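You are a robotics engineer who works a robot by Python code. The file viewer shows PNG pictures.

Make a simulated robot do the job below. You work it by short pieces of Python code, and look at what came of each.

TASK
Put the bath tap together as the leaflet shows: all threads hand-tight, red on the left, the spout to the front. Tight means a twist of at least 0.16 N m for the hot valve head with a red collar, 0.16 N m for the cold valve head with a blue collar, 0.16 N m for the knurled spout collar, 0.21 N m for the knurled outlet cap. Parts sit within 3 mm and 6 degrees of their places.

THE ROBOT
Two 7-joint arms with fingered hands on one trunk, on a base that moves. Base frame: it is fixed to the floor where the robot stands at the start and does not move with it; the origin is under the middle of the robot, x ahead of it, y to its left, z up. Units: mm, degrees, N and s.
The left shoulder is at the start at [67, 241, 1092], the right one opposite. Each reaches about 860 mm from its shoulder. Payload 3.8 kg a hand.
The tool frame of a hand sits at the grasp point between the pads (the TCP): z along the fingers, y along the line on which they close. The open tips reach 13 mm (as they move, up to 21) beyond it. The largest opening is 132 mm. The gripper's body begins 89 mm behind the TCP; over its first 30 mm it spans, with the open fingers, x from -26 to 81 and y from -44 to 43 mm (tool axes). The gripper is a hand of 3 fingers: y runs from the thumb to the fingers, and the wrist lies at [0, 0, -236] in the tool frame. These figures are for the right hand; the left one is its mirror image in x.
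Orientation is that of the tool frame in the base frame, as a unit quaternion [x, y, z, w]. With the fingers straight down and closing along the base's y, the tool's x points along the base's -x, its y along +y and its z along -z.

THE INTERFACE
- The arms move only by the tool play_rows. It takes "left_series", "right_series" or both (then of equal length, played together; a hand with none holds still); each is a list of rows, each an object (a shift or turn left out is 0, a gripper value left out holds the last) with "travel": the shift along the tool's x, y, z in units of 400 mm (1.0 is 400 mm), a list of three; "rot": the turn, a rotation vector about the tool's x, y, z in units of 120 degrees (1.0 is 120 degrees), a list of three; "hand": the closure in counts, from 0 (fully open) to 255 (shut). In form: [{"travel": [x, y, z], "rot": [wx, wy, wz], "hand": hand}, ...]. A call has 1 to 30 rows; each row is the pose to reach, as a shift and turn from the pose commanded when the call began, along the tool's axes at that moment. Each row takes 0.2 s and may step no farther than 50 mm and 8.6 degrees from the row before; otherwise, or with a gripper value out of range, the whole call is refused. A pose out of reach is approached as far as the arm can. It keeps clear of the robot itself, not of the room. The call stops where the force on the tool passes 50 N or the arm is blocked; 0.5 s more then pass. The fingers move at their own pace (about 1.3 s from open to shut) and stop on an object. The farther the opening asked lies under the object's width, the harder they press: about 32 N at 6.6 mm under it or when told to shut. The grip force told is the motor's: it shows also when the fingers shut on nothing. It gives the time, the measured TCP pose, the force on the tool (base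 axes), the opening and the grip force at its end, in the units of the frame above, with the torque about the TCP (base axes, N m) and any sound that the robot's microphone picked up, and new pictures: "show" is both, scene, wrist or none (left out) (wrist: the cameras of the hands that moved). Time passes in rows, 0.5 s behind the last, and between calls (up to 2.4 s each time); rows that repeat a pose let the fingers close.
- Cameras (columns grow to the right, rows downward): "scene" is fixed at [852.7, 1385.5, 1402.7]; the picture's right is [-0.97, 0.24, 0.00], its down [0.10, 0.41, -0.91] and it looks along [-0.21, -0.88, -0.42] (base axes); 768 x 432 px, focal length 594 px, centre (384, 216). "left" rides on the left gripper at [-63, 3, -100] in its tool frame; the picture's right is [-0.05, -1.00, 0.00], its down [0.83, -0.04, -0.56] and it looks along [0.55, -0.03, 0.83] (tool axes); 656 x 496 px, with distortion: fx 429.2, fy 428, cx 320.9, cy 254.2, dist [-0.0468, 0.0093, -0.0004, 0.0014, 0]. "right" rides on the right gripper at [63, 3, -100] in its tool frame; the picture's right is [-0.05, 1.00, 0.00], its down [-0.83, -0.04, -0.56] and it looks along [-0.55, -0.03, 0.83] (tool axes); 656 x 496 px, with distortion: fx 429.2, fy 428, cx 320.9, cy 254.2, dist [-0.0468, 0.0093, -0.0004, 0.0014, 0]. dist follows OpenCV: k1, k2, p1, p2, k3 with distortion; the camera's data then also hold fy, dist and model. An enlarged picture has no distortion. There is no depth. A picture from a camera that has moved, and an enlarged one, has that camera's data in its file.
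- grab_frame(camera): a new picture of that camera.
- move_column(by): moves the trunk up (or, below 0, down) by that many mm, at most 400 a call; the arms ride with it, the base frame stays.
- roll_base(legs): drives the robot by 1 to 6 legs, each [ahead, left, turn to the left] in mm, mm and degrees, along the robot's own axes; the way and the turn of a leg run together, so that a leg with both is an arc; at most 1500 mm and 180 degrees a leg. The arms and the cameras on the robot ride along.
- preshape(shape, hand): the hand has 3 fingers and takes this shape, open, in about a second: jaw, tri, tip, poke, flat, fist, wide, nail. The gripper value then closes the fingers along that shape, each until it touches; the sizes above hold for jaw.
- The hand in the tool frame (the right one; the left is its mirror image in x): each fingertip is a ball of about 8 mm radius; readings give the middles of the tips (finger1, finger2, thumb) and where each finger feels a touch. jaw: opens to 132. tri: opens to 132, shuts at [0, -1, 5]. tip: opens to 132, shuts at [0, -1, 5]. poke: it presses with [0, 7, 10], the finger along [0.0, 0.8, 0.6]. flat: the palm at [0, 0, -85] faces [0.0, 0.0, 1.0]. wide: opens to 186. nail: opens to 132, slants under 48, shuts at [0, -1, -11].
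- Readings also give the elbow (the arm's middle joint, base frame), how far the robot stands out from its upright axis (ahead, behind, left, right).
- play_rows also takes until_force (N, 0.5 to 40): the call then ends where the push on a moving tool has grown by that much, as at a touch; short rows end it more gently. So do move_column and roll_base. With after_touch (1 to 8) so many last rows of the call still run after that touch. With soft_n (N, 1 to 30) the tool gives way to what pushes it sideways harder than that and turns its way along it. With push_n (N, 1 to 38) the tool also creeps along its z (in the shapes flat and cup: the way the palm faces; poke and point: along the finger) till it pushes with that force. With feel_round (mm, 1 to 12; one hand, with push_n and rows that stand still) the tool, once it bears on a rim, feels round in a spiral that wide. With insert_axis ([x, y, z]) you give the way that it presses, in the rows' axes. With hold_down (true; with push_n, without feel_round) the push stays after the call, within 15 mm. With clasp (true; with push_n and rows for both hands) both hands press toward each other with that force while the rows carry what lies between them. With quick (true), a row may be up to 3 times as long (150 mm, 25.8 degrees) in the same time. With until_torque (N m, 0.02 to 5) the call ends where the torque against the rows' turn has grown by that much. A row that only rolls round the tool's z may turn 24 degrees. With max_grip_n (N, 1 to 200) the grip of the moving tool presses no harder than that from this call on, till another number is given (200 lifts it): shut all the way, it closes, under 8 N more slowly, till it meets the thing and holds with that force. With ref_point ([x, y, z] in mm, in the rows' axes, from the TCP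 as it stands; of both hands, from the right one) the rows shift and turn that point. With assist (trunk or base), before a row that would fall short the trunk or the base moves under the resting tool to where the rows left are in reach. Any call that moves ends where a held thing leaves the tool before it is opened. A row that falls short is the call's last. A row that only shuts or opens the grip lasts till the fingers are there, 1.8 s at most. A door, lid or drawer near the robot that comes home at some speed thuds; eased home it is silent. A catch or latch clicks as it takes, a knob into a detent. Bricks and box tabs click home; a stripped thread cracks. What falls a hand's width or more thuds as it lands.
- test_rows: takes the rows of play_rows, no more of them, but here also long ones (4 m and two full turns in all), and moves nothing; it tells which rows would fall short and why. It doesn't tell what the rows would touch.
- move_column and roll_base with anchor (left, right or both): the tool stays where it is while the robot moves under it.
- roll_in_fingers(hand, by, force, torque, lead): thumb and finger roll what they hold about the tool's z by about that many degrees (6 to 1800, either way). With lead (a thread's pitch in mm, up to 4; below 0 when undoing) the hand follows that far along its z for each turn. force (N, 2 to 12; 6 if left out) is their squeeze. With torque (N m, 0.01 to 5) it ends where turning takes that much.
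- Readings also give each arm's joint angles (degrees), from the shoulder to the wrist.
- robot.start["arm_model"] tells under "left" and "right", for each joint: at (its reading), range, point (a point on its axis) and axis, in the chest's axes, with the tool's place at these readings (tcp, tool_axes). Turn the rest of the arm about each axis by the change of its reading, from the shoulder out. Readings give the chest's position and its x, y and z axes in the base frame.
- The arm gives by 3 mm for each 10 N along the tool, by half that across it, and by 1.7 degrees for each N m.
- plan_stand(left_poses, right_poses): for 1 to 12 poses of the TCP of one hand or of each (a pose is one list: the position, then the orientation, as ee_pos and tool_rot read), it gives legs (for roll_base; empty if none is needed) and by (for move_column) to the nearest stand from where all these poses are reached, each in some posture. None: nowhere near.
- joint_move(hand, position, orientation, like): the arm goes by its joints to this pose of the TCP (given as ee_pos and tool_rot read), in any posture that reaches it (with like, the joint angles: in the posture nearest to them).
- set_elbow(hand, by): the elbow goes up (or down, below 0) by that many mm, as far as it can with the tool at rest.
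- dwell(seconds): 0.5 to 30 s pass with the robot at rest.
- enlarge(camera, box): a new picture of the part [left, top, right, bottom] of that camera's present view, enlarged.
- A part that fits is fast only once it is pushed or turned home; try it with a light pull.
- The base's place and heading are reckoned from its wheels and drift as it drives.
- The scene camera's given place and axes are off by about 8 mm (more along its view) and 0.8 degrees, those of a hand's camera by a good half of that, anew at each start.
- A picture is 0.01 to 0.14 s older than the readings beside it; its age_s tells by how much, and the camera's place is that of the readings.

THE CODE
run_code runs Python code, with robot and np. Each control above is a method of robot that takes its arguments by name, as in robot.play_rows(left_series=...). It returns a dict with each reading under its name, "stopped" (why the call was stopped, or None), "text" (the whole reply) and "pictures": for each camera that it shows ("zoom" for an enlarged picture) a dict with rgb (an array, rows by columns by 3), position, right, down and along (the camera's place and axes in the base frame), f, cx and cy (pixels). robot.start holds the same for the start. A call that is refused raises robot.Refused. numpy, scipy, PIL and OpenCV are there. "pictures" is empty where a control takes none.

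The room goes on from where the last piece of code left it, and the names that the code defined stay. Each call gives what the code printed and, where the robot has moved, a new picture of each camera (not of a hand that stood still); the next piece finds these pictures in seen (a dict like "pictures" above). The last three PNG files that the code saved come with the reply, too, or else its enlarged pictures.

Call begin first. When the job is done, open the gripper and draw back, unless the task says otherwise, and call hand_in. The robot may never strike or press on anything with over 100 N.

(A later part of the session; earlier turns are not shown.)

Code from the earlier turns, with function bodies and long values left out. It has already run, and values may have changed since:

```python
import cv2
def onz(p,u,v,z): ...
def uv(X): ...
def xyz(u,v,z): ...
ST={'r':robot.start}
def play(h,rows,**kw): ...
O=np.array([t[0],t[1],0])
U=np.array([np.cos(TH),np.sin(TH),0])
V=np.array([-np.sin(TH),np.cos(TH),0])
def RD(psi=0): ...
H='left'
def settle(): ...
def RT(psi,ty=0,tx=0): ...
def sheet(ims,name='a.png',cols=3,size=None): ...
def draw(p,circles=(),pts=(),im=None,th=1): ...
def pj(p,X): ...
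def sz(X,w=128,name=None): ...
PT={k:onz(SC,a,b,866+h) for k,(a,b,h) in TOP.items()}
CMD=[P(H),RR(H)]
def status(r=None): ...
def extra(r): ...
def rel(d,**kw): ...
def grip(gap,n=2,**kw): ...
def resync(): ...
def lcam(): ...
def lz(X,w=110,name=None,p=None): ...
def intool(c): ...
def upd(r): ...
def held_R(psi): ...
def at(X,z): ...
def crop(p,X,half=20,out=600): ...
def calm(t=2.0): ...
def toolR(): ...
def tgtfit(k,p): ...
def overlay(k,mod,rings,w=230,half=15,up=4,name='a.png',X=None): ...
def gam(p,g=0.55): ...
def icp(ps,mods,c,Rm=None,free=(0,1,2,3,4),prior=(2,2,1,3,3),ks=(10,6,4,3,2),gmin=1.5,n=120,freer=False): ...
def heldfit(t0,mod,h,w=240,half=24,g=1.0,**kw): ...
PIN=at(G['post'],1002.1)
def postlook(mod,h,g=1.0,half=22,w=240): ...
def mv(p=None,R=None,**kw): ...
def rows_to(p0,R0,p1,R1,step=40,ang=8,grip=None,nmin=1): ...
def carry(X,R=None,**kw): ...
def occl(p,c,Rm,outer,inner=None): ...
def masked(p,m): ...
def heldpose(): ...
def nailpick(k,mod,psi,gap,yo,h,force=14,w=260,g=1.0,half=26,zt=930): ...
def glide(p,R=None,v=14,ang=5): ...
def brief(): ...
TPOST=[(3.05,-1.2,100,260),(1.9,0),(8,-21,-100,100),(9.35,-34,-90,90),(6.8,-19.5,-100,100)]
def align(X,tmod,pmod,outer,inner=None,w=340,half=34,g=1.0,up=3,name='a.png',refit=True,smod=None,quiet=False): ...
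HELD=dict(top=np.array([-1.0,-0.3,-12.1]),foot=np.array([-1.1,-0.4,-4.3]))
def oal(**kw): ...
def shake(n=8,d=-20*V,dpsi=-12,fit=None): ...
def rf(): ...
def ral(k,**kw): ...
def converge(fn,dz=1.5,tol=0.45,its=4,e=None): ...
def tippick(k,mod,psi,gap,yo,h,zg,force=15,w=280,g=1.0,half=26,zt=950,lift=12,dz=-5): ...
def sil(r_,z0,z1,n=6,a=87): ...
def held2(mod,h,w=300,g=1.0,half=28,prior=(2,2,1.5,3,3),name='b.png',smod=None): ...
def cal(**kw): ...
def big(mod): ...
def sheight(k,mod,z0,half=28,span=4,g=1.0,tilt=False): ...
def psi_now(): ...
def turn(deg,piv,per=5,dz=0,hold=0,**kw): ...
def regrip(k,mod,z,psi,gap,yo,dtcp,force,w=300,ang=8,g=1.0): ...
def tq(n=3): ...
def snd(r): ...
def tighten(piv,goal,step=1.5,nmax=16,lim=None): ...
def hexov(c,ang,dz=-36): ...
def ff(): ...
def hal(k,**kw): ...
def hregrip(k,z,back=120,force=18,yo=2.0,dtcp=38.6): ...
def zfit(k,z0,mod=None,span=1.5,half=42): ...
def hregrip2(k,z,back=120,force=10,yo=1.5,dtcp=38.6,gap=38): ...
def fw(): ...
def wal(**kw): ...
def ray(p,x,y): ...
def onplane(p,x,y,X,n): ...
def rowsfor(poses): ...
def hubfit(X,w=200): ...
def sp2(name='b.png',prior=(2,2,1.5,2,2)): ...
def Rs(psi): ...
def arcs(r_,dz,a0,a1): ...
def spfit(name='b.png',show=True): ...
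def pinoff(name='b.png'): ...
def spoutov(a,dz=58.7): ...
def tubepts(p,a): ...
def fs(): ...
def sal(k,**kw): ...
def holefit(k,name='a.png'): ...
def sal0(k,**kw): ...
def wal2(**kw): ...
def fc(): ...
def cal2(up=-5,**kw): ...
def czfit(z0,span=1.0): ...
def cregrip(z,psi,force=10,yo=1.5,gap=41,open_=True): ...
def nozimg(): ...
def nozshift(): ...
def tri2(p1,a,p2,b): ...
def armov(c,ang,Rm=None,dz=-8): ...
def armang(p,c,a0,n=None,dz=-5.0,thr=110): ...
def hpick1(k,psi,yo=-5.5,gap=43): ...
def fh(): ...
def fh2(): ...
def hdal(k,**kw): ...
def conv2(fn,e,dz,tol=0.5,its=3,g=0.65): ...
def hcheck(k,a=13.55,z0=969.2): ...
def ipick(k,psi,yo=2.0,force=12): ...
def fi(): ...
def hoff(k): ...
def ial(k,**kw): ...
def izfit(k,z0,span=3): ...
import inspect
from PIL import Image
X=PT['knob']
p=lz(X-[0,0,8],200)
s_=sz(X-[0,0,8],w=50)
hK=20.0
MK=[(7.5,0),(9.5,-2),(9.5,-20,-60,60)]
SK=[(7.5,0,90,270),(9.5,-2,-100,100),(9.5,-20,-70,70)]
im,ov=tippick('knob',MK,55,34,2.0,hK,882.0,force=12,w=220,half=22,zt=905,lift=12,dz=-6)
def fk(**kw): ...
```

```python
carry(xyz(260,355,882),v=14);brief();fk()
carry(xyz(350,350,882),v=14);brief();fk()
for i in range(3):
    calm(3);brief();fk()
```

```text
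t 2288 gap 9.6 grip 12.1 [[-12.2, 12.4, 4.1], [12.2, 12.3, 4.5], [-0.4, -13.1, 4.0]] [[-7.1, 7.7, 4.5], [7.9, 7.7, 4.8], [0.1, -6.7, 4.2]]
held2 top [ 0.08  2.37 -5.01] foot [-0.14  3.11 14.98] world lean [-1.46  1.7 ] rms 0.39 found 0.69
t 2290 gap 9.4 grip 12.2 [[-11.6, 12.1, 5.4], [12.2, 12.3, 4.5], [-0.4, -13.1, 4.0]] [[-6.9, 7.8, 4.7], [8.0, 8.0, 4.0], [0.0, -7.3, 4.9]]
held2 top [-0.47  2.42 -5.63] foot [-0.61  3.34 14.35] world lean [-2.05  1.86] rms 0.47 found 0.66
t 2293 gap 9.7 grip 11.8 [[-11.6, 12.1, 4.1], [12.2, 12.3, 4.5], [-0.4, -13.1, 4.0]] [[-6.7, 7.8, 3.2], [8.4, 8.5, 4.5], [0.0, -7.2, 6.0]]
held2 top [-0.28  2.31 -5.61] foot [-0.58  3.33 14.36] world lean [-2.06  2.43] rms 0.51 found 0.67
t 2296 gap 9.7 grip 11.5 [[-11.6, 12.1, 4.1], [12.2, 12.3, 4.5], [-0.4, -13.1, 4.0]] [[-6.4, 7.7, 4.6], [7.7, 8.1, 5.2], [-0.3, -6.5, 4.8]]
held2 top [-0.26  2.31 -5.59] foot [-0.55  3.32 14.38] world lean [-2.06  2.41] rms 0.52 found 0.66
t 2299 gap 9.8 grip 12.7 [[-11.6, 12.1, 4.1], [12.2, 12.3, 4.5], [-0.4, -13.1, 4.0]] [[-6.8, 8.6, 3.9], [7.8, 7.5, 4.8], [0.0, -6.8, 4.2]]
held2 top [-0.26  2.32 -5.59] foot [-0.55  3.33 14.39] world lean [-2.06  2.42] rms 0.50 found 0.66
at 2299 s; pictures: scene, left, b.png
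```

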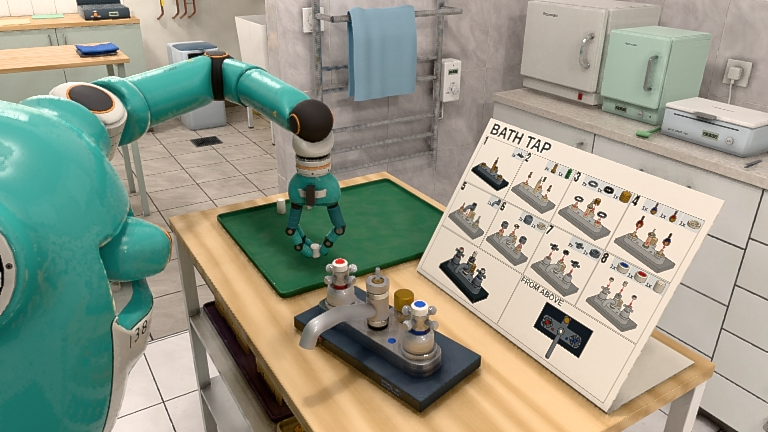

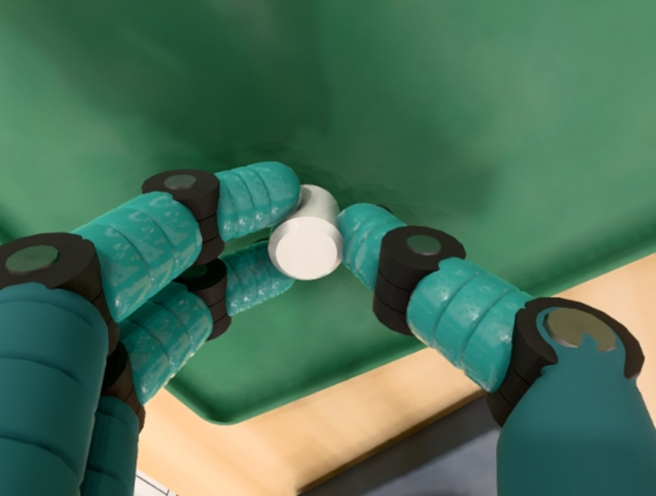

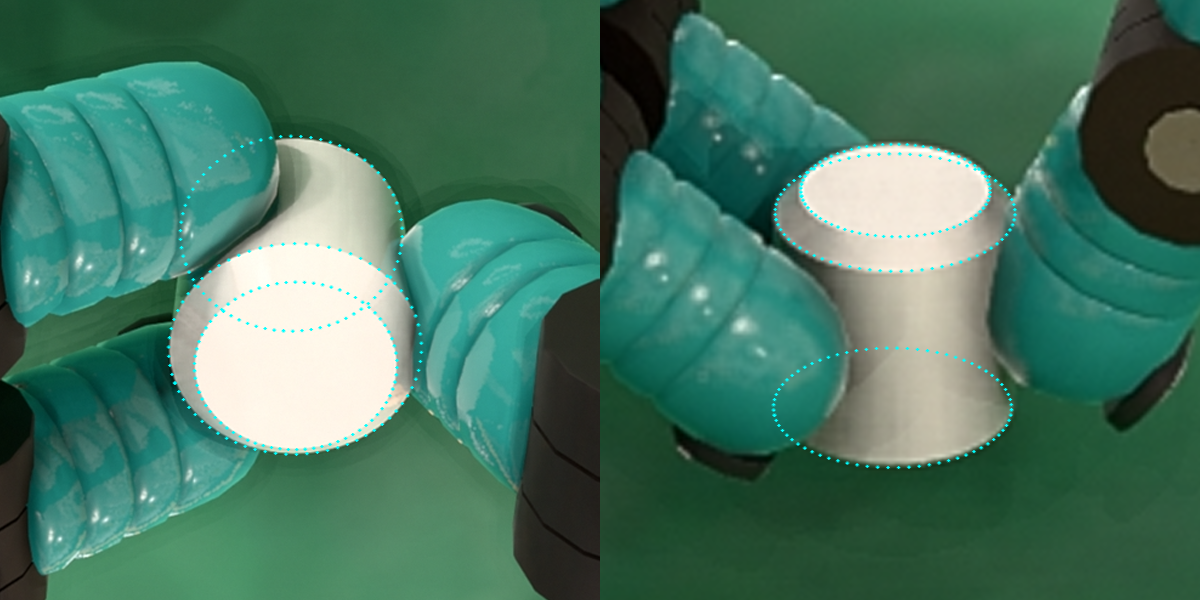

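```python
R=held_R(55)
carry(xyz(355,380,1020),R,v=16,ang=2);brief()
carry(xyz(372,500,1028),v=18);brief()
carry(at(PIN,1028),v=16);calm(2);brief();print(status())
fk()
p=lz(PIN-[0,0,12],260);s_=sz(PIN-[0,0,5],w=80)
print(TPOST)
ov=[(PIN,3.05),(PIN,2.4),(PIN-[0,0,19],16.15),(PIN-[0,0,19.6],7)]
sheet([draw(crop(p,PIN-[0,0,12],26),ov),draw(crop(s_,PIN-[0,0,8],26),ov)],'c.png',2,size=(600,600))
```

```text
t 2302 gap 10.5 grip 11.9 [[-12.2, 12.9, 4.2], [12.2, 14.2, 5.6], [0.3, -11.8, 3.9]] [[-6.8, 8.8, 3.9], [8.0, 9.0, 5.7], [-0.4, -5.6, 3.9]]
Traceback (most recent call last):
  File "code230", line 3, in <module>
    carry(xyz(372,500,1028),v=18);brief()
    ~~~~~^^^^^^^^^^^^^^^^^^^^^^^^
  File "code75", line 23, in carry
    return glide(np.array(X,float)-R.apply(HELD['foot']),R,**kw)
  File "code78", line 6, in glide
    return _glide(p,R,v,ang)
  File "code75", line 17, in glide
    if r['stopped']: resync();raise RuntimeError(r['stopped'])
                              ^^^^^^^^^^^^^^^^^^^^^^^^^^^^^^^^
RuntimeError: stopped in row 9 (left hand): the held thing left the tool; the commanded pose is now the measured one
at 2305 s; pictures: scene, left
```

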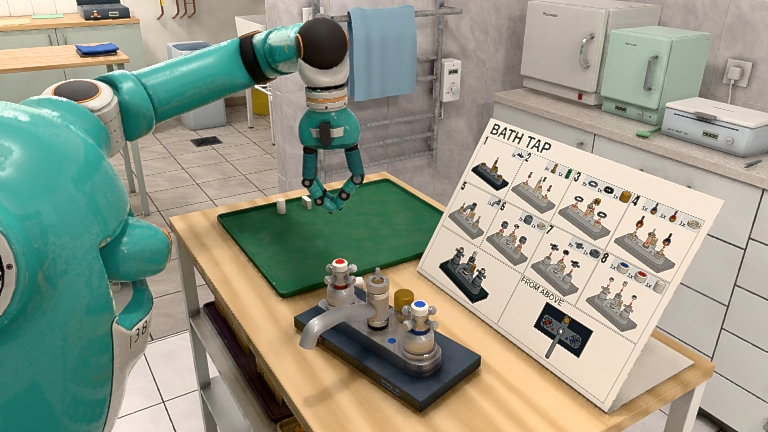

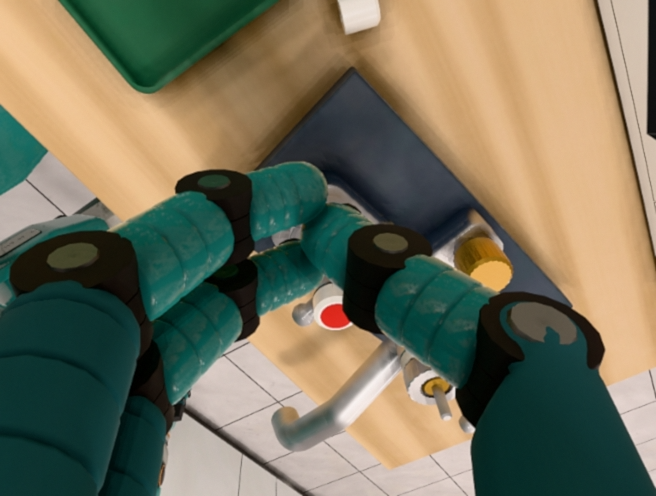

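```python
print(ST['r']['text'][-1500:])
calm(2);print(status())
p=robot.grab_frame(camera='left')['pictures']['left'];Image.fromarray(p['rgb']).save('a.png')
q=robot.enlarge(camera='scene',box=[290,220,450,330])['pictures']['zoom'];Image.fromarray(q['rgb']).save('b.png')
```

```text
clock: 2304.7
left_ee_pos: [744.9, 569.9, 1039.9]
left_tool_rot: [0.803, 0.595, -0.012, -0.028]
left_force: [0.4, 0.9, -0.2]
left_wrist_torque: [0.0, -0.03, 0.0]
left_finger_gap: 0.1
left_finger_force: 2.7
left_shape: tip
left_fingertips: [[-12.4, 7.4, 4.8], [11.4, 7.4, 4.9], [0.1, -5.8, 4.3]]
left_joint angles: [103.2, 62.2, -58.3, 114.9, -77.9, 99.2, 62.8]
left_elbow: [836.6, 281.2, 1207.3]
right_ee_pos: [1184.9, 1135.6, 499.4]
right_tool_rot: [1.0, -0.018, -0.004, -0.002]
right_force: [-0.1, -1.6, -0.1]
right_wrist_torque: [-0.01, -0.02, -0.02]
right_finger_gap: 132.0
right_finger_force: 0.0
right_shape: jaw
right_fingertips: [[12.2, 74.2, 5.5], [-12.2, 74.3, 6.0], [0.1, -76.0, 4.0]]
right_joint angles: [-12.1, 69.3, -56.1, 97.0, 7.8, -23.9, -21.8]
right_elbow: [1228.7, 1220.0, 1018.8]
left joints allow a turn about the tool's z of: [230.0, -110.0]
trunk travel left (down, up): [-440.0, 42.0]
robot x, y, heading: [1173.7, 686.0, 177.9]
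stands out: [475.0, 280.0, 482.0, 606.0]
chest position: [1158.5, 686.4, 1143.5]
chest axes: [[-0.954, 0.0336, -0.2979], [-0.0351, -0.9994, -0.0003], [-0.2977, 0.0102, 0.9546]]
heard: thud
stops so far: 1
stopped in row 9 (left hand): the held thing left the tool; the commanded pose is now the measured one
tcp [ 366.03  470.77 1039.8 ] F [ 0.8 -0.3 -1. ] T [0.01 0.04 0.01] gap 0.1 grip 12.2
at 2307 s; pictures: scene, a.png, b.png
```

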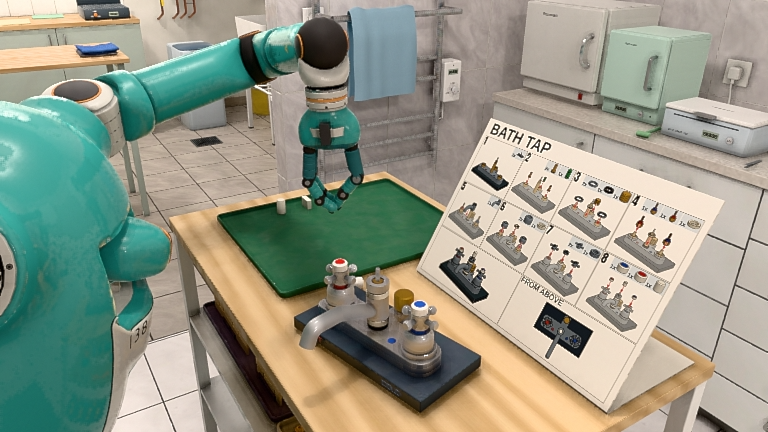

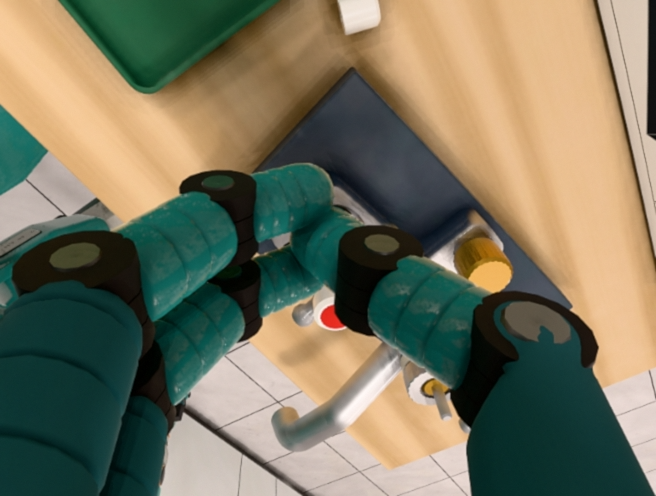

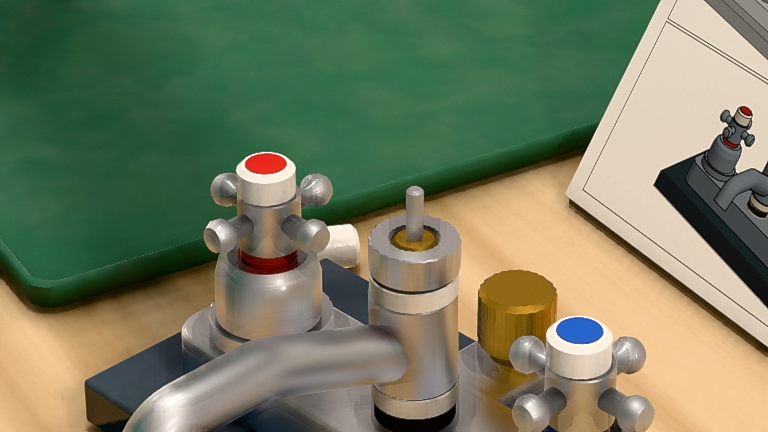

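```python
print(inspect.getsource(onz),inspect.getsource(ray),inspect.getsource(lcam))
p=lcam()
def back(p,px,z):
    d=np.array(p['along'])+np.array(p['right'])*(px[0]-p['cx'])/p['f']+np.array(p['down'])*(px[1]-p['cy'])/p['f'];o=np.array(p['position'])
    return o+d*(z-o[2])/d[2]
print(uv(back(p,(360,12),871)),uv(back(p,(352,68),885)),uv(back(p,(145,90),868)))
s_=sz(xyz(300,455,871),w=90);Image.fromarray(s_['rgb']).save('b.png')
print(pj(s_,xyz(300,455,871)))
```

```text
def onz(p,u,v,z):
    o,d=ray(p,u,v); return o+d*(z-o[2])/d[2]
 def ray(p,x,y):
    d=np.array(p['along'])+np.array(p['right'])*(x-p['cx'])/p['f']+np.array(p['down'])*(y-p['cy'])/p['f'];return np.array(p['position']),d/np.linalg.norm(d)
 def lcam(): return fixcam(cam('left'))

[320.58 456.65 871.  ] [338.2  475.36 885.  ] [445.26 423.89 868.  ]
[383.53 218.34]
at 2307 s; pictures: b.png
```

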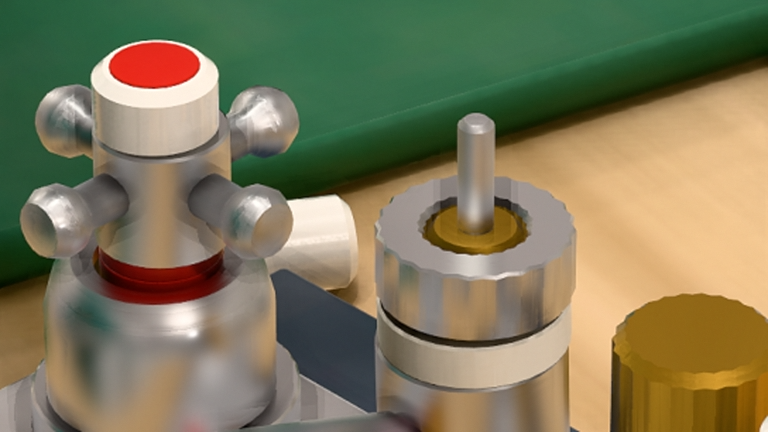

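```python
resync();grip(40,2)
R=RD(55)
glide(xyz(318,455,1010),R,v=16,ang=3);glide(xyz(318,455,985),R,v=14);calm(1.5);print(status())
p=lz(xyz(320,457,871),200);Image.fromarray(p['rgb']).save('a.png')
s_=sz(xyz(320,457,871),w=50);Image.fromarray(s_['rgb']).save('b.png')
```

```text
tcp [319.5  454.35 984.2 ] F [-0.6  0.3  0.5] T [-0.01  0.01 -0.01] gap 41.0 grip 0.0
at 2312 s; pictures: scene, left, a.png, b.png
```

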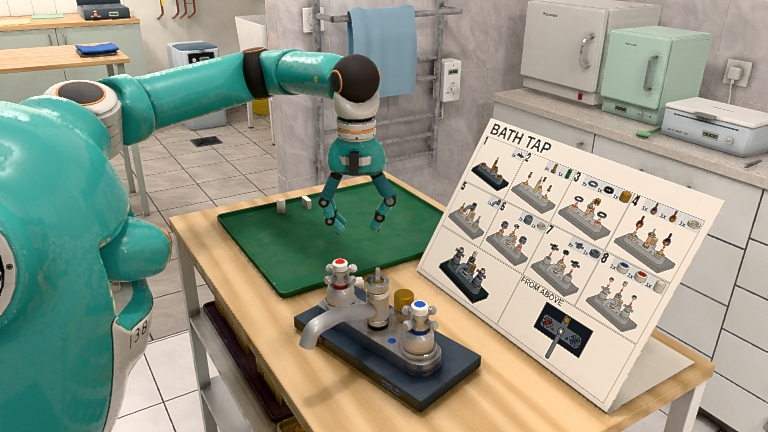

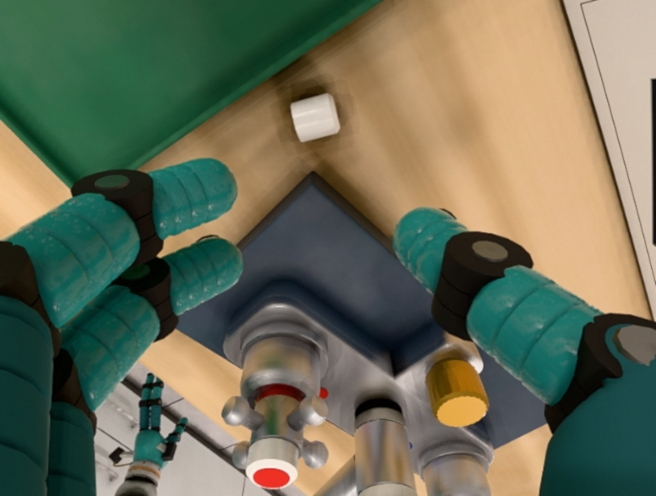

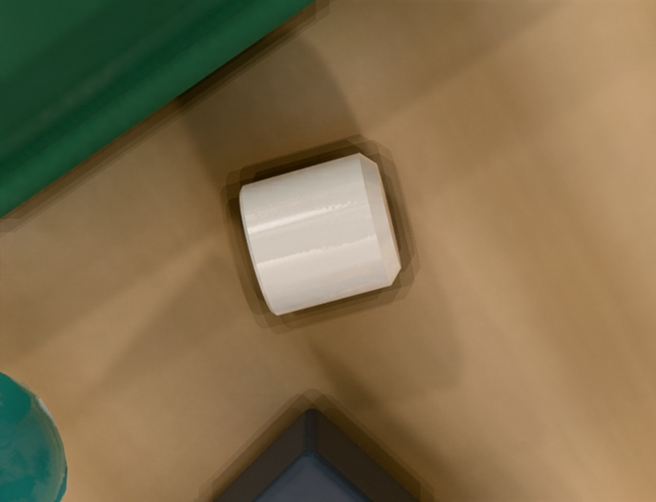

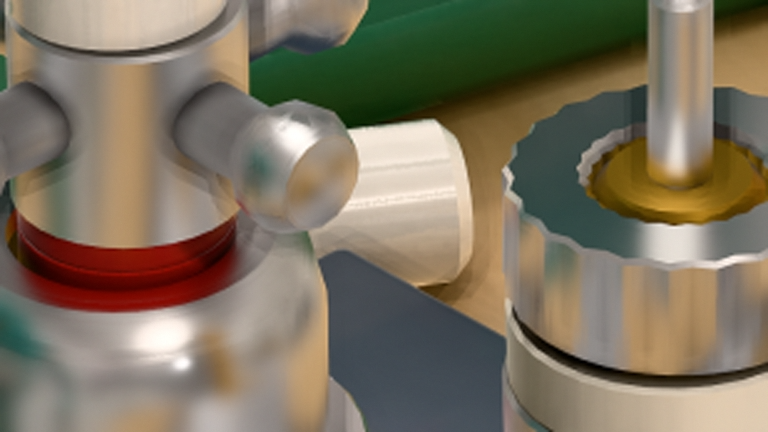

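```python
ZT=None
for n in ['ZT','TZ','Z0','TAB']:
    print(n,globals().get(n))
pts={'o1':(241,187),'o2':(277,314),'c1':(361,153),'c2':(390,287),'t1':(378,163),'t2':(401,270)}
# triangulate the chamfer corner with the scene camera
for z in [870,871,872]:
    Q={k:uv(onz(p,*v,z)) for k,v in pts.items()}
    o=(Q['o1']+Q['o2'])/2;t=(Q['t1']+Q['t2'])/2;c_=(Q['c1']+Q['c2'])/2
    ax=((Q['c1']-Q['o1'])+(Q['c2']-Q['o2']))/2
    print(z,'open',o,'top',t,'len',np.linalg.norm(t-o),'dia',np.linalg.norm(Q['o1']-Q['o2']),'angle',np.degrees(np.arctan2(ax[1],ax[0])))
print('board corner bottom',uv(onz(p,312,408,862)),'top',[uv(onz(p,312,452,z)) for z in (875,880,885)])
print('tray rim',uv(onz(p,310,2,866)),uv(onz(p,2,214,866)))
print([uv(onz(s_,345,250,z)) for z in (875,880,885)])
for ps in [0,55,90,-20,160]:
    print(ps,'x',uv(RD(ps).apply([1,0,0])+O)-uv(O),'y',uv(RD(ps).apply([0,1,0])+O)-uv(O))
print(extra(ST['r']))
```

```text
ZT None
TZ None
Z0 None
TAB None
870 open [328.68 451.63 870.  ] top [309.7  457.71 870.  ] len 19.930633954410474 dia 19.38771715305109 angle 162.03757343570936
871 open [328.48 451.42 871.  ] top [309.59 457.47 871.  ] len 19.83474503358711 dia 19.294440276897014 angle 162.03757343570948
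872 open [328.27 451.2  872.  ] top [309.47 457.22 872.  ] len 19.738856112763493 dia 19.201163400743102 angle 162.03757343570942
board corner bottom [337.35 479.12 862.  ] top [array([338.29, 480.95, 875.  ]), array([337.01, 479.13, 880.  ]), array([335.73, 477.31, 885.  ])]
tray rim [304.28 427.78 866.  ] [358.8  427.19 866.  ]
[array([329.97, 467.25, 875.  ]), array([333.84, 474.23, 880.  ]), array([337.71, 481.2 , 885.  ])]
0 x [ 1. -0.  0.] y [ 0. -1.  0.]
55 x [0.57 0.82 0.  ] y [ 0.82 -0.57  0.  ]
90 x [-0.  1.  0.] y [ 1. -0.  0.]
-20 x [ 0.94 -0.34  0.  ] y [-0.34 -0.94  0.  ]
160 x [-0.94  0.34  0.  ] y [0.34 0.94 0.  ]
['left_mean force: [0.03, 0.15, -0.12]', 'left_fingertips: [[-11.5, 28.0, 5.0], [11.8, 28.0, 4.9], [0.4, -28.6, 3.2]]']
at 2312 s; pictures: none, as the robot has not moved
```

```python
pl=lcam()
print('leaflet edge',[uv(onz(pl,x,y,862)) for x,y in [(563,5),(600,130),(625,210)]])
glide(xyz(320,330,960),RD(80),v=25,ang=6)
r=robot.preshape(shape='jaw',hand=H);upd(r);print(status())
grip(20,3);calm(1);print(status(),extra(ST['r']))
s_=sz(CMD[0]+[0,0,35],w=150);Image.fromarray(s_['rgb']).save('b.png')
```

```text
leaflet edge [array([203.82, 473.47, 862.  ]), array([203.06, 538.75, 862.  ]), array([201.8 , 593.17, 862.  ])]
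tcp [321.31 328.84 960.6 ] F [-0.2  0.1  0.1] T [ 0.01  0.02 -0.03] gap 124.1 grip 0.1 
tcp [321.31 328.84 960.5 ] F [ 0.1 -0.4  0.2] T [ 0.04  0.01 -0.02] gap 19.4 grip 0.1  ['left_mean force: [0.14, -0.09, 0.2]', 'left_fingertips: [[-12.0, 16.5, 4.6], [11.7, 18.8, 5.4], [-0.1, -18.8, 4.3]]']
at 2319 s; pictures: scene, left, b.png
```

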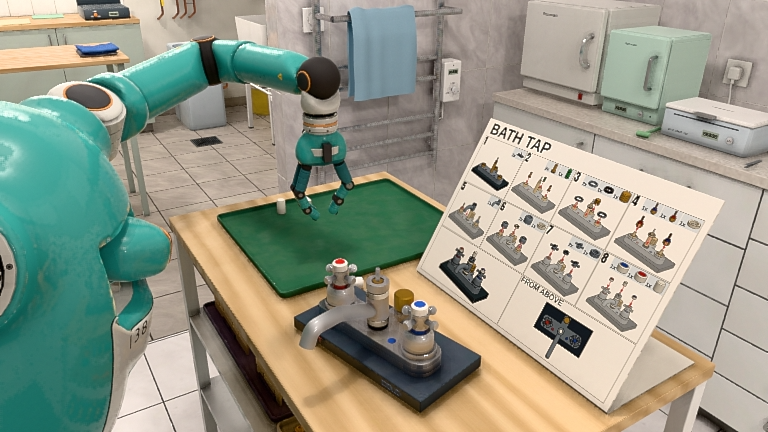

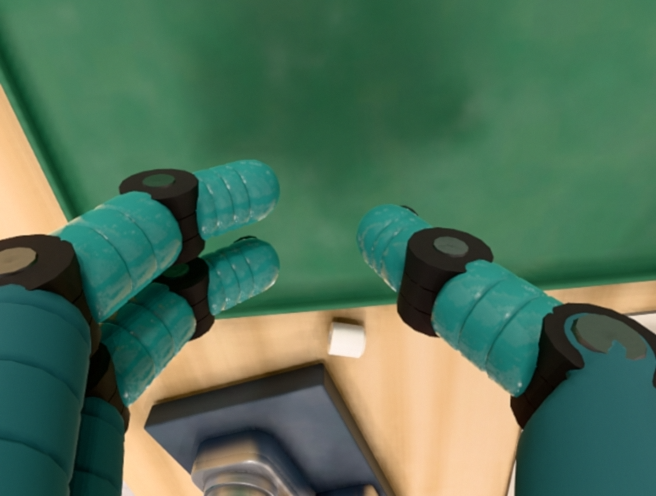

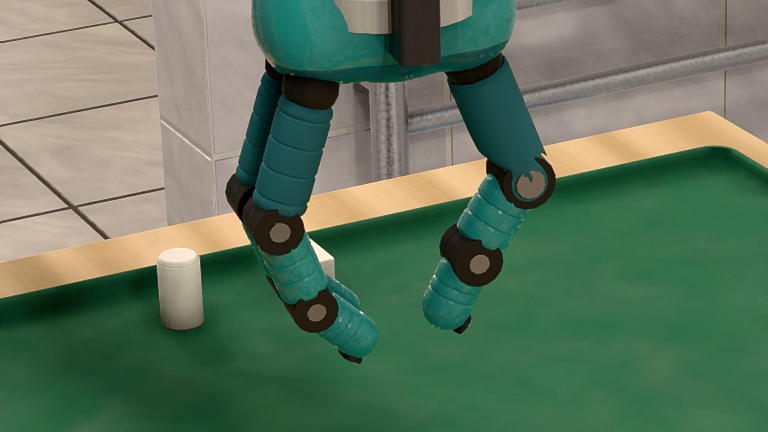

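```python
KC=xyz(319.0,454.4,871.5);KA=162.0
def kaxis(a): return np.cos(np.radians(a))*U+np.sin(np.radians(a))*V
def Rax(ax):
    z=np.array(ax,float)/np.linalg.norm(ax);x=np.cross([0,0,1.],z);x/=np.linalg.norm(x);return np.stack([x,np.cross(z,x),z],1)
def ksil(p,c,ax):
    """outline points of the knob (centre c, axis foot->top) in picture p"""
    Rm=Rax(ax) if abs(ax[2])<0.99 else np.eye(3);t=np.linspace(0,2*np.pi,90,endpoint=False)
    X=np.vstack([c+np.stack([r*np.cos(t),r*np.sin(t),0*t+z],1)@Rm.T for r,z in [(7.5,10),(9.5,8),(9.5,-10)]])
    q=pj(p,X).astype(np.float32);return cv2.convexHull(q)[:,0]
def kdraw(p,c,ax,col=(255,0,255)):
    im=p['rgb'].copy();cv2.polylines(im,[np.round(ksil(p,c,ax)*8).astype(np.int32)],True,col,1,cv2.LINE_AA,3);return im
def klying(p,c,a):
    im=p['rgb'].astype(float);w=(im[...,2]/(im.max(2)+1)>0.72)&(im.max(2)>90)
    m=cv2.GaussianBlur(w.astype(np.float32),(0,0),1.5)
    from scipy.optimize import minimize
    def sc(x):
        cc=c+x[0]*U+x[1]*V;M=np.zeros(m.shape,np.uint8);cv2.fillPoly(M,[np.round(ksil(p,cc,kaxis(a+x[2]*4))*8).astype(np.int32)],255,cv2.LINE_AA,3)
        M=M/255.;return -(M*(2*m-1)).sum()/1000
    s=minimize(sc,[0,0,0],method='Nelder-Mead',options=dict(initial_simplex=[[0,0,0],[2,0,0],[0,2,0],[0,0,2]],xatol=0.03,fatol=0.002))
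    cc=c+s.x[0]*U+s.x[1]*V;aa=a+s.x[2]*4;print(' lying at',uv(cc),'axis %.1f'%aa,'in tool',intool(cc));return cc,aa
grip(32,1);R=RD(82)
glide(at(KC,950),R,v=20);glide(at(KC,905),R,v=14);calm(1.5)
p=lz(KC,220);KC,KA=klying(p,KC,KA);Image.fromarray(kdraw(p,KC,kaxis(KA))).save('a.png');print(status())
```

```text
lying at [319.32 454.33 871.5 ] axis 163.1 in tool [-0.23 -0.25 33.19]
tcp [319.69 454.6  904.8 ] F [-0.4 -0.2 -0.3] T [ 0.01 -0.01 -0.01] gap 31.9 grip 0.0
at 2326 s; pictures: scene, left, a.png
```

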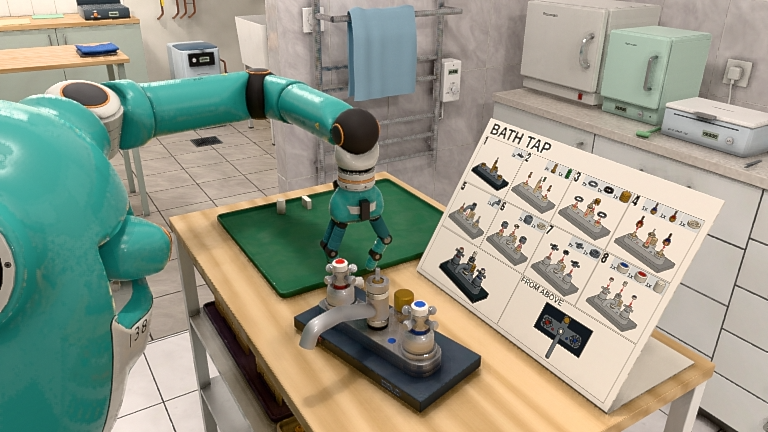

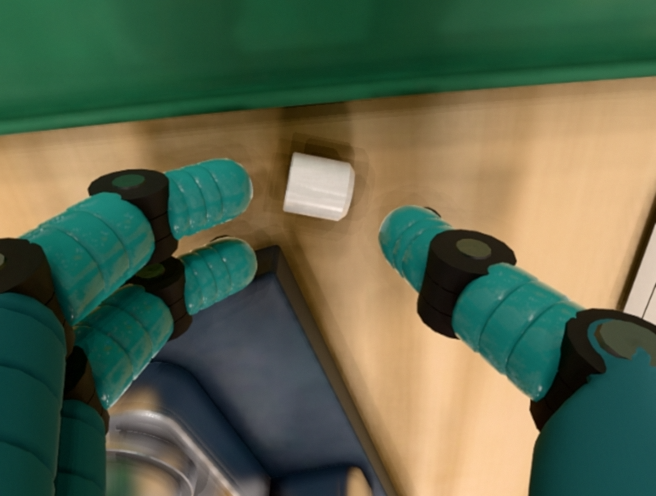

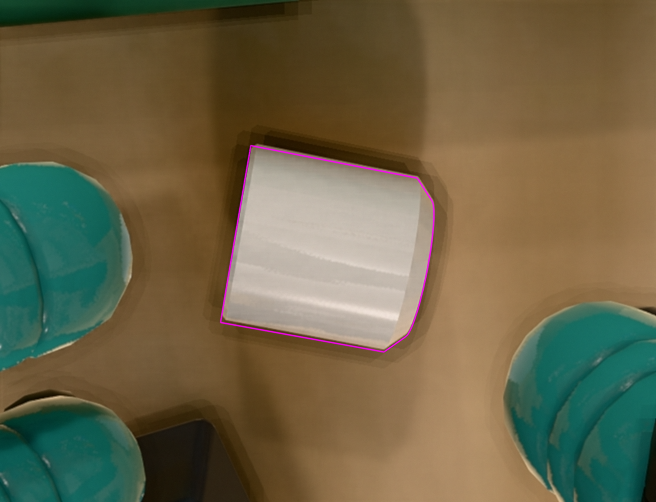

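```python
R=RD(79)
glide(at(KC,886),R,v=8);settle()
r=mv(at(KC,873),R,step=1.2,until_force=1.8);print(status());brief()
p=lz(KC,240);KC,KA=klying(p,KC,KA);Image.fromarray(kdraw(p,KC,kaxis(KA))).save('a.png')
```

```text
tcp [319.75 455.11 873.5 ] F [ 0.8  0.9 -0.2] T [ 0.03 -0.03  0.03] gap 32.4 grip 0.0 STOP: stopped in row 11 (left hand): the force on the tool changed by as much as was asked; the commanded pose now lies on the row's line, as far along as the tool got
t 2330 gap 32.4 grip 0.0 [[-12.1, 23.9, 5.3], [11.6, 24.3, 5.5], [0.3, -24.6, 3.5]] None
 lying at [319.86 453.6  871.5 ] axis 159.6 in tool [-0.64  1.78  1.85]
at 2330 s; pictures: scene, left, a.png
```

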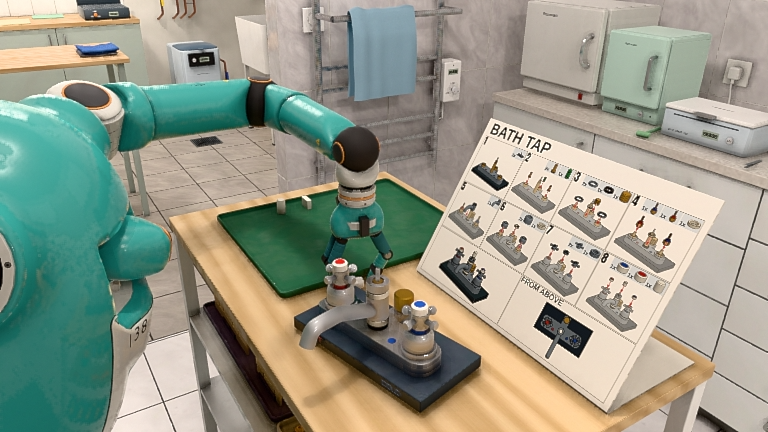

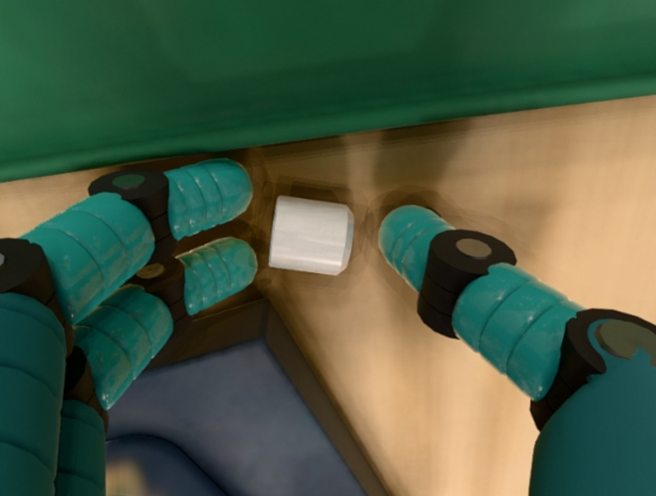

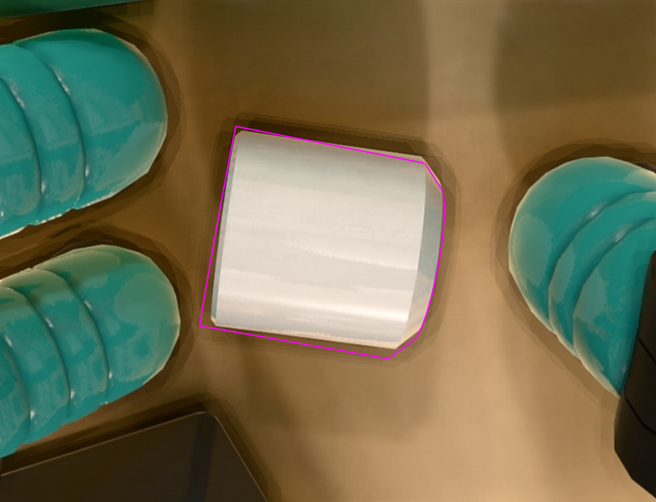

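```python
KC=at(KC,869.5);KC,KA=klying(p,KC,KA)
rel([0,0,0.5]);
r=play(H,[{'hand':255}]*3,max_grip_n=7);print(status());brief()
r=rel([0,0,8],step=2);print(status());brief()
p=lz(CMD[0]-[0,0,4],240);Image.fromarray(p['rgb']).save('a.png')
```

```text
lying at [319.8  454.78 869.5 ] axis 162.0 in tool [0.5  1.5  3.85]
tcp [319.75 455.11 873.9 ] F [-0.2  0.3  0.3] T [ 0.01 -0.01  0.03] gap 15.5 grip 7.1 
t 2332 gap 15.5 grip 7.1 [[-12.2, 16.9, 4.3], [11.1, 16.7, 5.6], [0.0, -15.5, 4.2]] [[-8.5, 11.9, 3.9], [10.4, 10.7, 4.1], [0.0, -9.1, 4.0]]
tcp [318.27 454.12 882.1 ] F [ 0.2  0.2 -0.1] T [-0.02 -0.02  0.  ] gap 15.5 grip 7.2 
t 2333 gap 15.5 grip 7.2 [[-12.2, 16.9, 4.3], [11.1, 16.7, 5.6], [0.0, -15.3, 4.0]] [[-8.6, 11.0, 5.6], [9.9, 11.1, 5.4], [0.2, -8.7, 3.8]]
at 2333 s; pictures: scene, left, a.png
```

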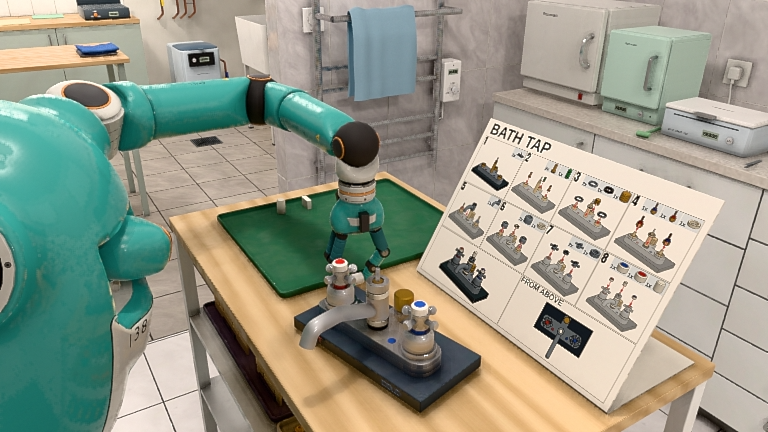

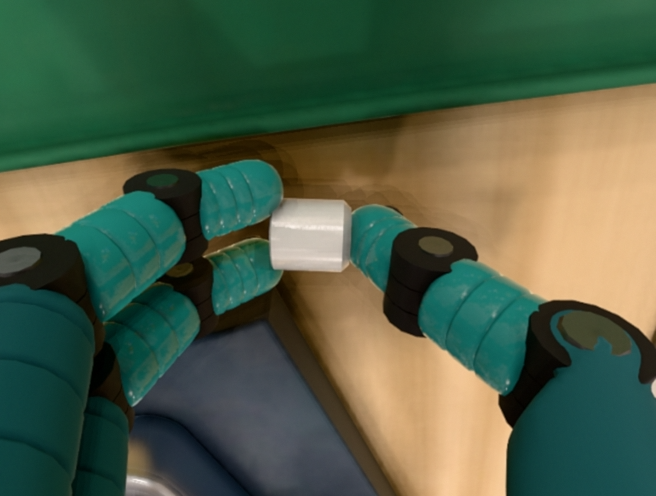

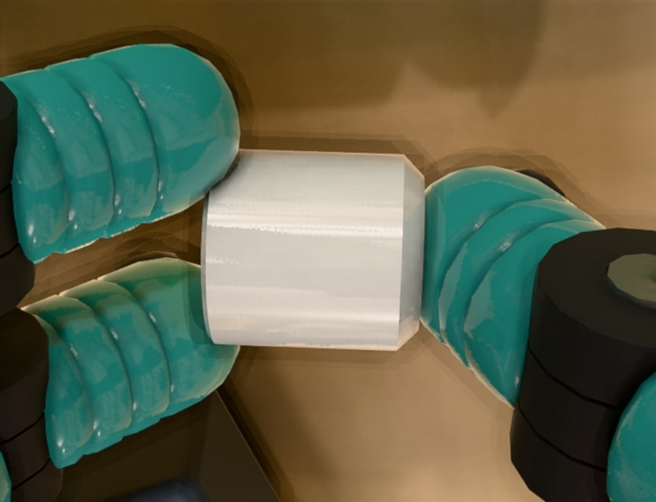

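```python
for (u,v) in [(300,330),(230,320),(170,300)]:
  for ps in [0,-25,25]:
    poses=[(xyz(u,v,900),RD(79)),(xyz(u,v,900),RD(ps+90)),(xyz(u,v,900),RD(ps)),(xyz(u,v,880),RD(ps)),(xyz(u,v,895),RT(ps,-30)),(xyz(u,v,892),RT(ps,-55)),(xyz(u,v,885),RT(ps,-68))]
    try: t=robot.test_rows(left_series=rowsfor(poses))['text']
    except Exception as e: t=str(e)
    print(u,v,ps,t[:260].replace('\n',' | '))
```

```text
300 330 0 left hand would fall short: row 6, 7 (row 6: joint 4, 5 at its end (1 is at the shoulder); short by 2.0 mm and 10.0 degrees; another posture of the arm reaches the last pose; with assist the robot looks for a place from which the rows are in reach) | left finger
300 330 -25 left hand would fall short: row 6, 7 (row 6: joint 4 at its end (1 is at the shoulder); short by 2.0 mm and 7.0 degrees; another posture of the arm reaches the last pose; with assist the robot looks for a place from which the rows are in reach) | left fingertips
300 330 25 every row is in reach | left fingertips at the last pose, as now bent (base frame): [[731.0, 397.0, 896.0], [737.0, 403.0, 873.0], [713.0, 424.0, 885.0]]
230 320 0 left hand would fall short: row 7 (row 7: joint 5 at its end (1 is at the shoulder); short by 8.0 mm and 14.0 degrees; another posture of the arm reaches the last pose; with assist the robot looks for a place from which the rows are in reach) | left fingertips a
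230 320 -25 every row is in reach | left fingertips at the last pose, as now bent (base frame): [[651.0, 369.0, 896.0], [659.0, 368.0, 873.0], [661.0, 400.0, 885.0]]
230 320 25 every row is in reach | left fingertips at the last pose, as now bent (base frame): [[667.0, 366.0, 896.0], [673.0, 371.0, 873.0], [649.0, 393.0, 885.0]]
170 300 0 left hand would fall short: row 7 (row 7: joint 5 at its end (1 is at the shoulder); short by 8.0 mm and 13.0 degrees; another posture of the arm reaches the last pose; with assist the robot looks for a place from which the rows are in reach) | left fingertips a
170 300 -25 every row is in reach | left fingertips at the last pose, as now bent (base frame): [[601.0, 331.0, 896.0], [609.0, 330.0, 873.0], [610.0, 362.0, 885.0]]
170 300 25 every row is in reach | left fingertips at the last pose, as now bent (base frame): [[617.0, 328.0, 896.0], [622.0, 334.0, 873.0], [599.0, 355.0, 885.0]]
at 2333 s; pictures: scene
```

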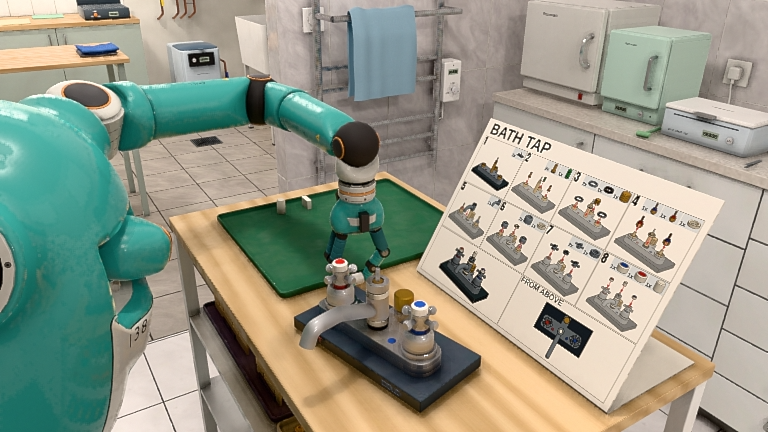

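```python
u,v,ps=230,320,-30
poses=[(xyz(u,v,900),RD(79)),(xyz(u,v,900),RD(ps)),(xyz(u,v,880),RD(ps)),(xyz(u,v,895),RT(ps,-30)),(xyz(u,v,892),RT(ps,-55)),(xyz(u,v,885),RT(ps,-75))]
t=robot.test_rows(left_series=rowsfor(poses))['text'];print(t[:200]);assert t.startswith('every')
glide(at(CMD[0],897),v=8);brief()
glide(xyz(305,400,897),v=12);brief()
glide(xyz(230,320,886),RD(60),v=14,ang=4);brief();calm(1)
r=rel([0,0,-9],step=1.0,until_force=1.8);print(status());brief()
r=grip(34,2);calm(1);print(status())
KC,KA=klying(lz(at(CMD[0],875),260),at(CMD[0],874.9),150.)
```

```text
every row is in reach
left fingertips at the last pose, as now bent (base frame): [[651.0, 370.0, 897.0], [656.0, 368.0, 873.0], [662.0, 400.0, 885.0]]
t 2334 gap 14.5 grip 6.8 [[-12.2, 15.5, 4.8], [12.4, 15.3, 5.9], [0.5, -15.7, 3.1]] [[-8.2, 10.5, 5.7], [9.8, 10.0, 6.6], [0.1, -9.2, 4.1]]
t 2336 gap 14.4 grip 6.6 [[-12.2, 15.5, 4.8], [12.4, 15.3, 5.9], [0.5, -15.7, 3.1]] [[-8.4, 10.9, 4.7], [10.3, 10.0, 6.3], [0.8, -9.1, 4.4]]
t 2339 gap 14.4 grip 7.2 [[-12.2, 15.5, 4.8], [12.4, 15.3, 5.9], [0.5, -15.7, 3.1]] [[-7.9, 10.9, 5.4], [10.1, 10.7, 6.7], [-0.2, -8.9, 4.7]]
tcp [230.72 320.54 880.3 ] F [0.9 0.5 1. ] T [ 0.06 -0.05  0.01] gap 14.3 grip 7.1 STOP: stopped in row 9 (left hand): the force on the tool changed by as much as was asked; the commanded pose now lies on the row's line, as far along as the tool got
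t 2343 gap 14.3 grip 7.1 [[-12.2, 15.5, 4.8], [12.4, 15.3, 5.9], [0.5, -15.7, 3.1]] [[-7.6, 11.3, 4.7], [11.1, 10.8, 6.4], [-0.4, -9.9, 4.0]]
tcp [230.72 320.54 880.2 ] F [ 0.1 -0.7  0.1] T [ 0.02 -0.02  0.01] gap 35.1 grip 0.0 
 lying at [230.42 320.85 874.9 ] axis 150.9 in tool [0.07 0.24 5.04]
at 2345 s; pictures: scene, left, 4308_zoom.png
```

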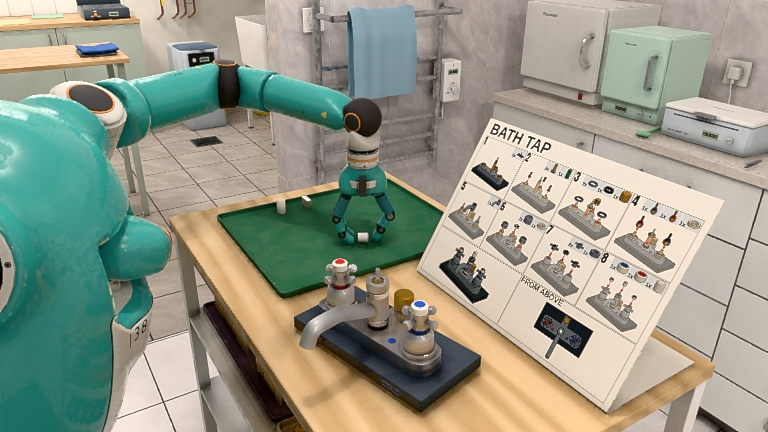

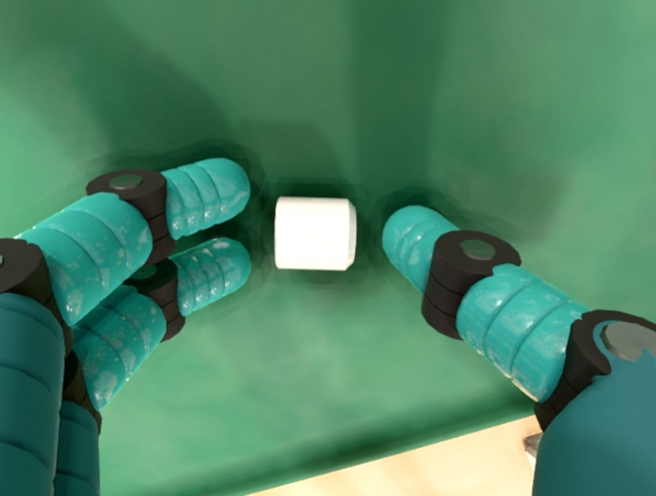

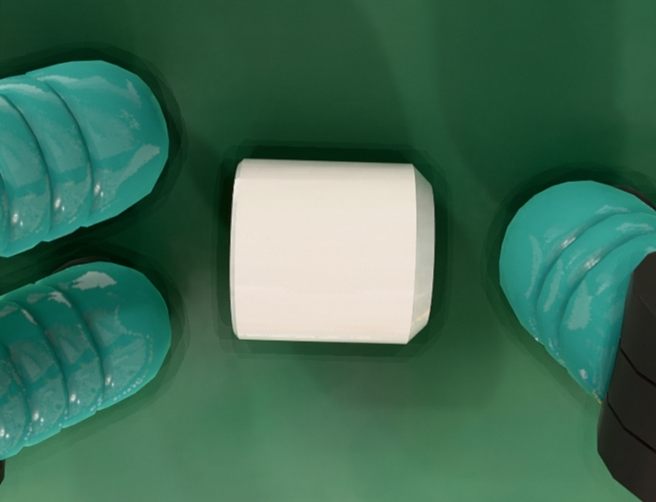

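```python
rel([0,0,26],step=4)
PSK=KA-180;R=RD(PSK)
glide(at(KC-0.7*kaxis(KA),905),R,v=14,ang=8);calm(1.5)
p=lz(KC,220);KC,KA=klying(p,KC,KA);PSK=KA-180;R=RD(PSK)
glide(at(KC-0.7*kaxis(KA),885),R,v=8);settle()
r=rel([0,0,-8],step=1.0,until_force=1.8);print(status());brief()
p=lz(KC,240);KC,KA=klying(p,KC,KA);Image.fromarray(kdraw(p,KC,kaxis(KA))).save('a.png')
```

```text
lying at [230.73 320.21 874.9 ] axis 150.7 in tool [-0.05 -1.06 30.78]
tcp [232.59 318.87 878.7 ] F [0.1 0.2 0.7] T [ 0.02 -0.02 -0.02] gap 35.2 grip 0.1 STOP: stopped in row 8 (left hand): the force on the tool changed by as much as was asked; the commanded pose now lies on the row's line, as far along as the tool got
t 2356 gap 35.2 grip 0.1 [[-12.4, 25.1, 4.9], [11.6, 27.0, 5.0], [0.0, -27.0, 3.6]] None
 lying at [230.64 320.6  874.9 ] axis 150.4 in tool [-1.45 -0.35  4.79]
at 2356 s; pictures: scene, left, a.png
```

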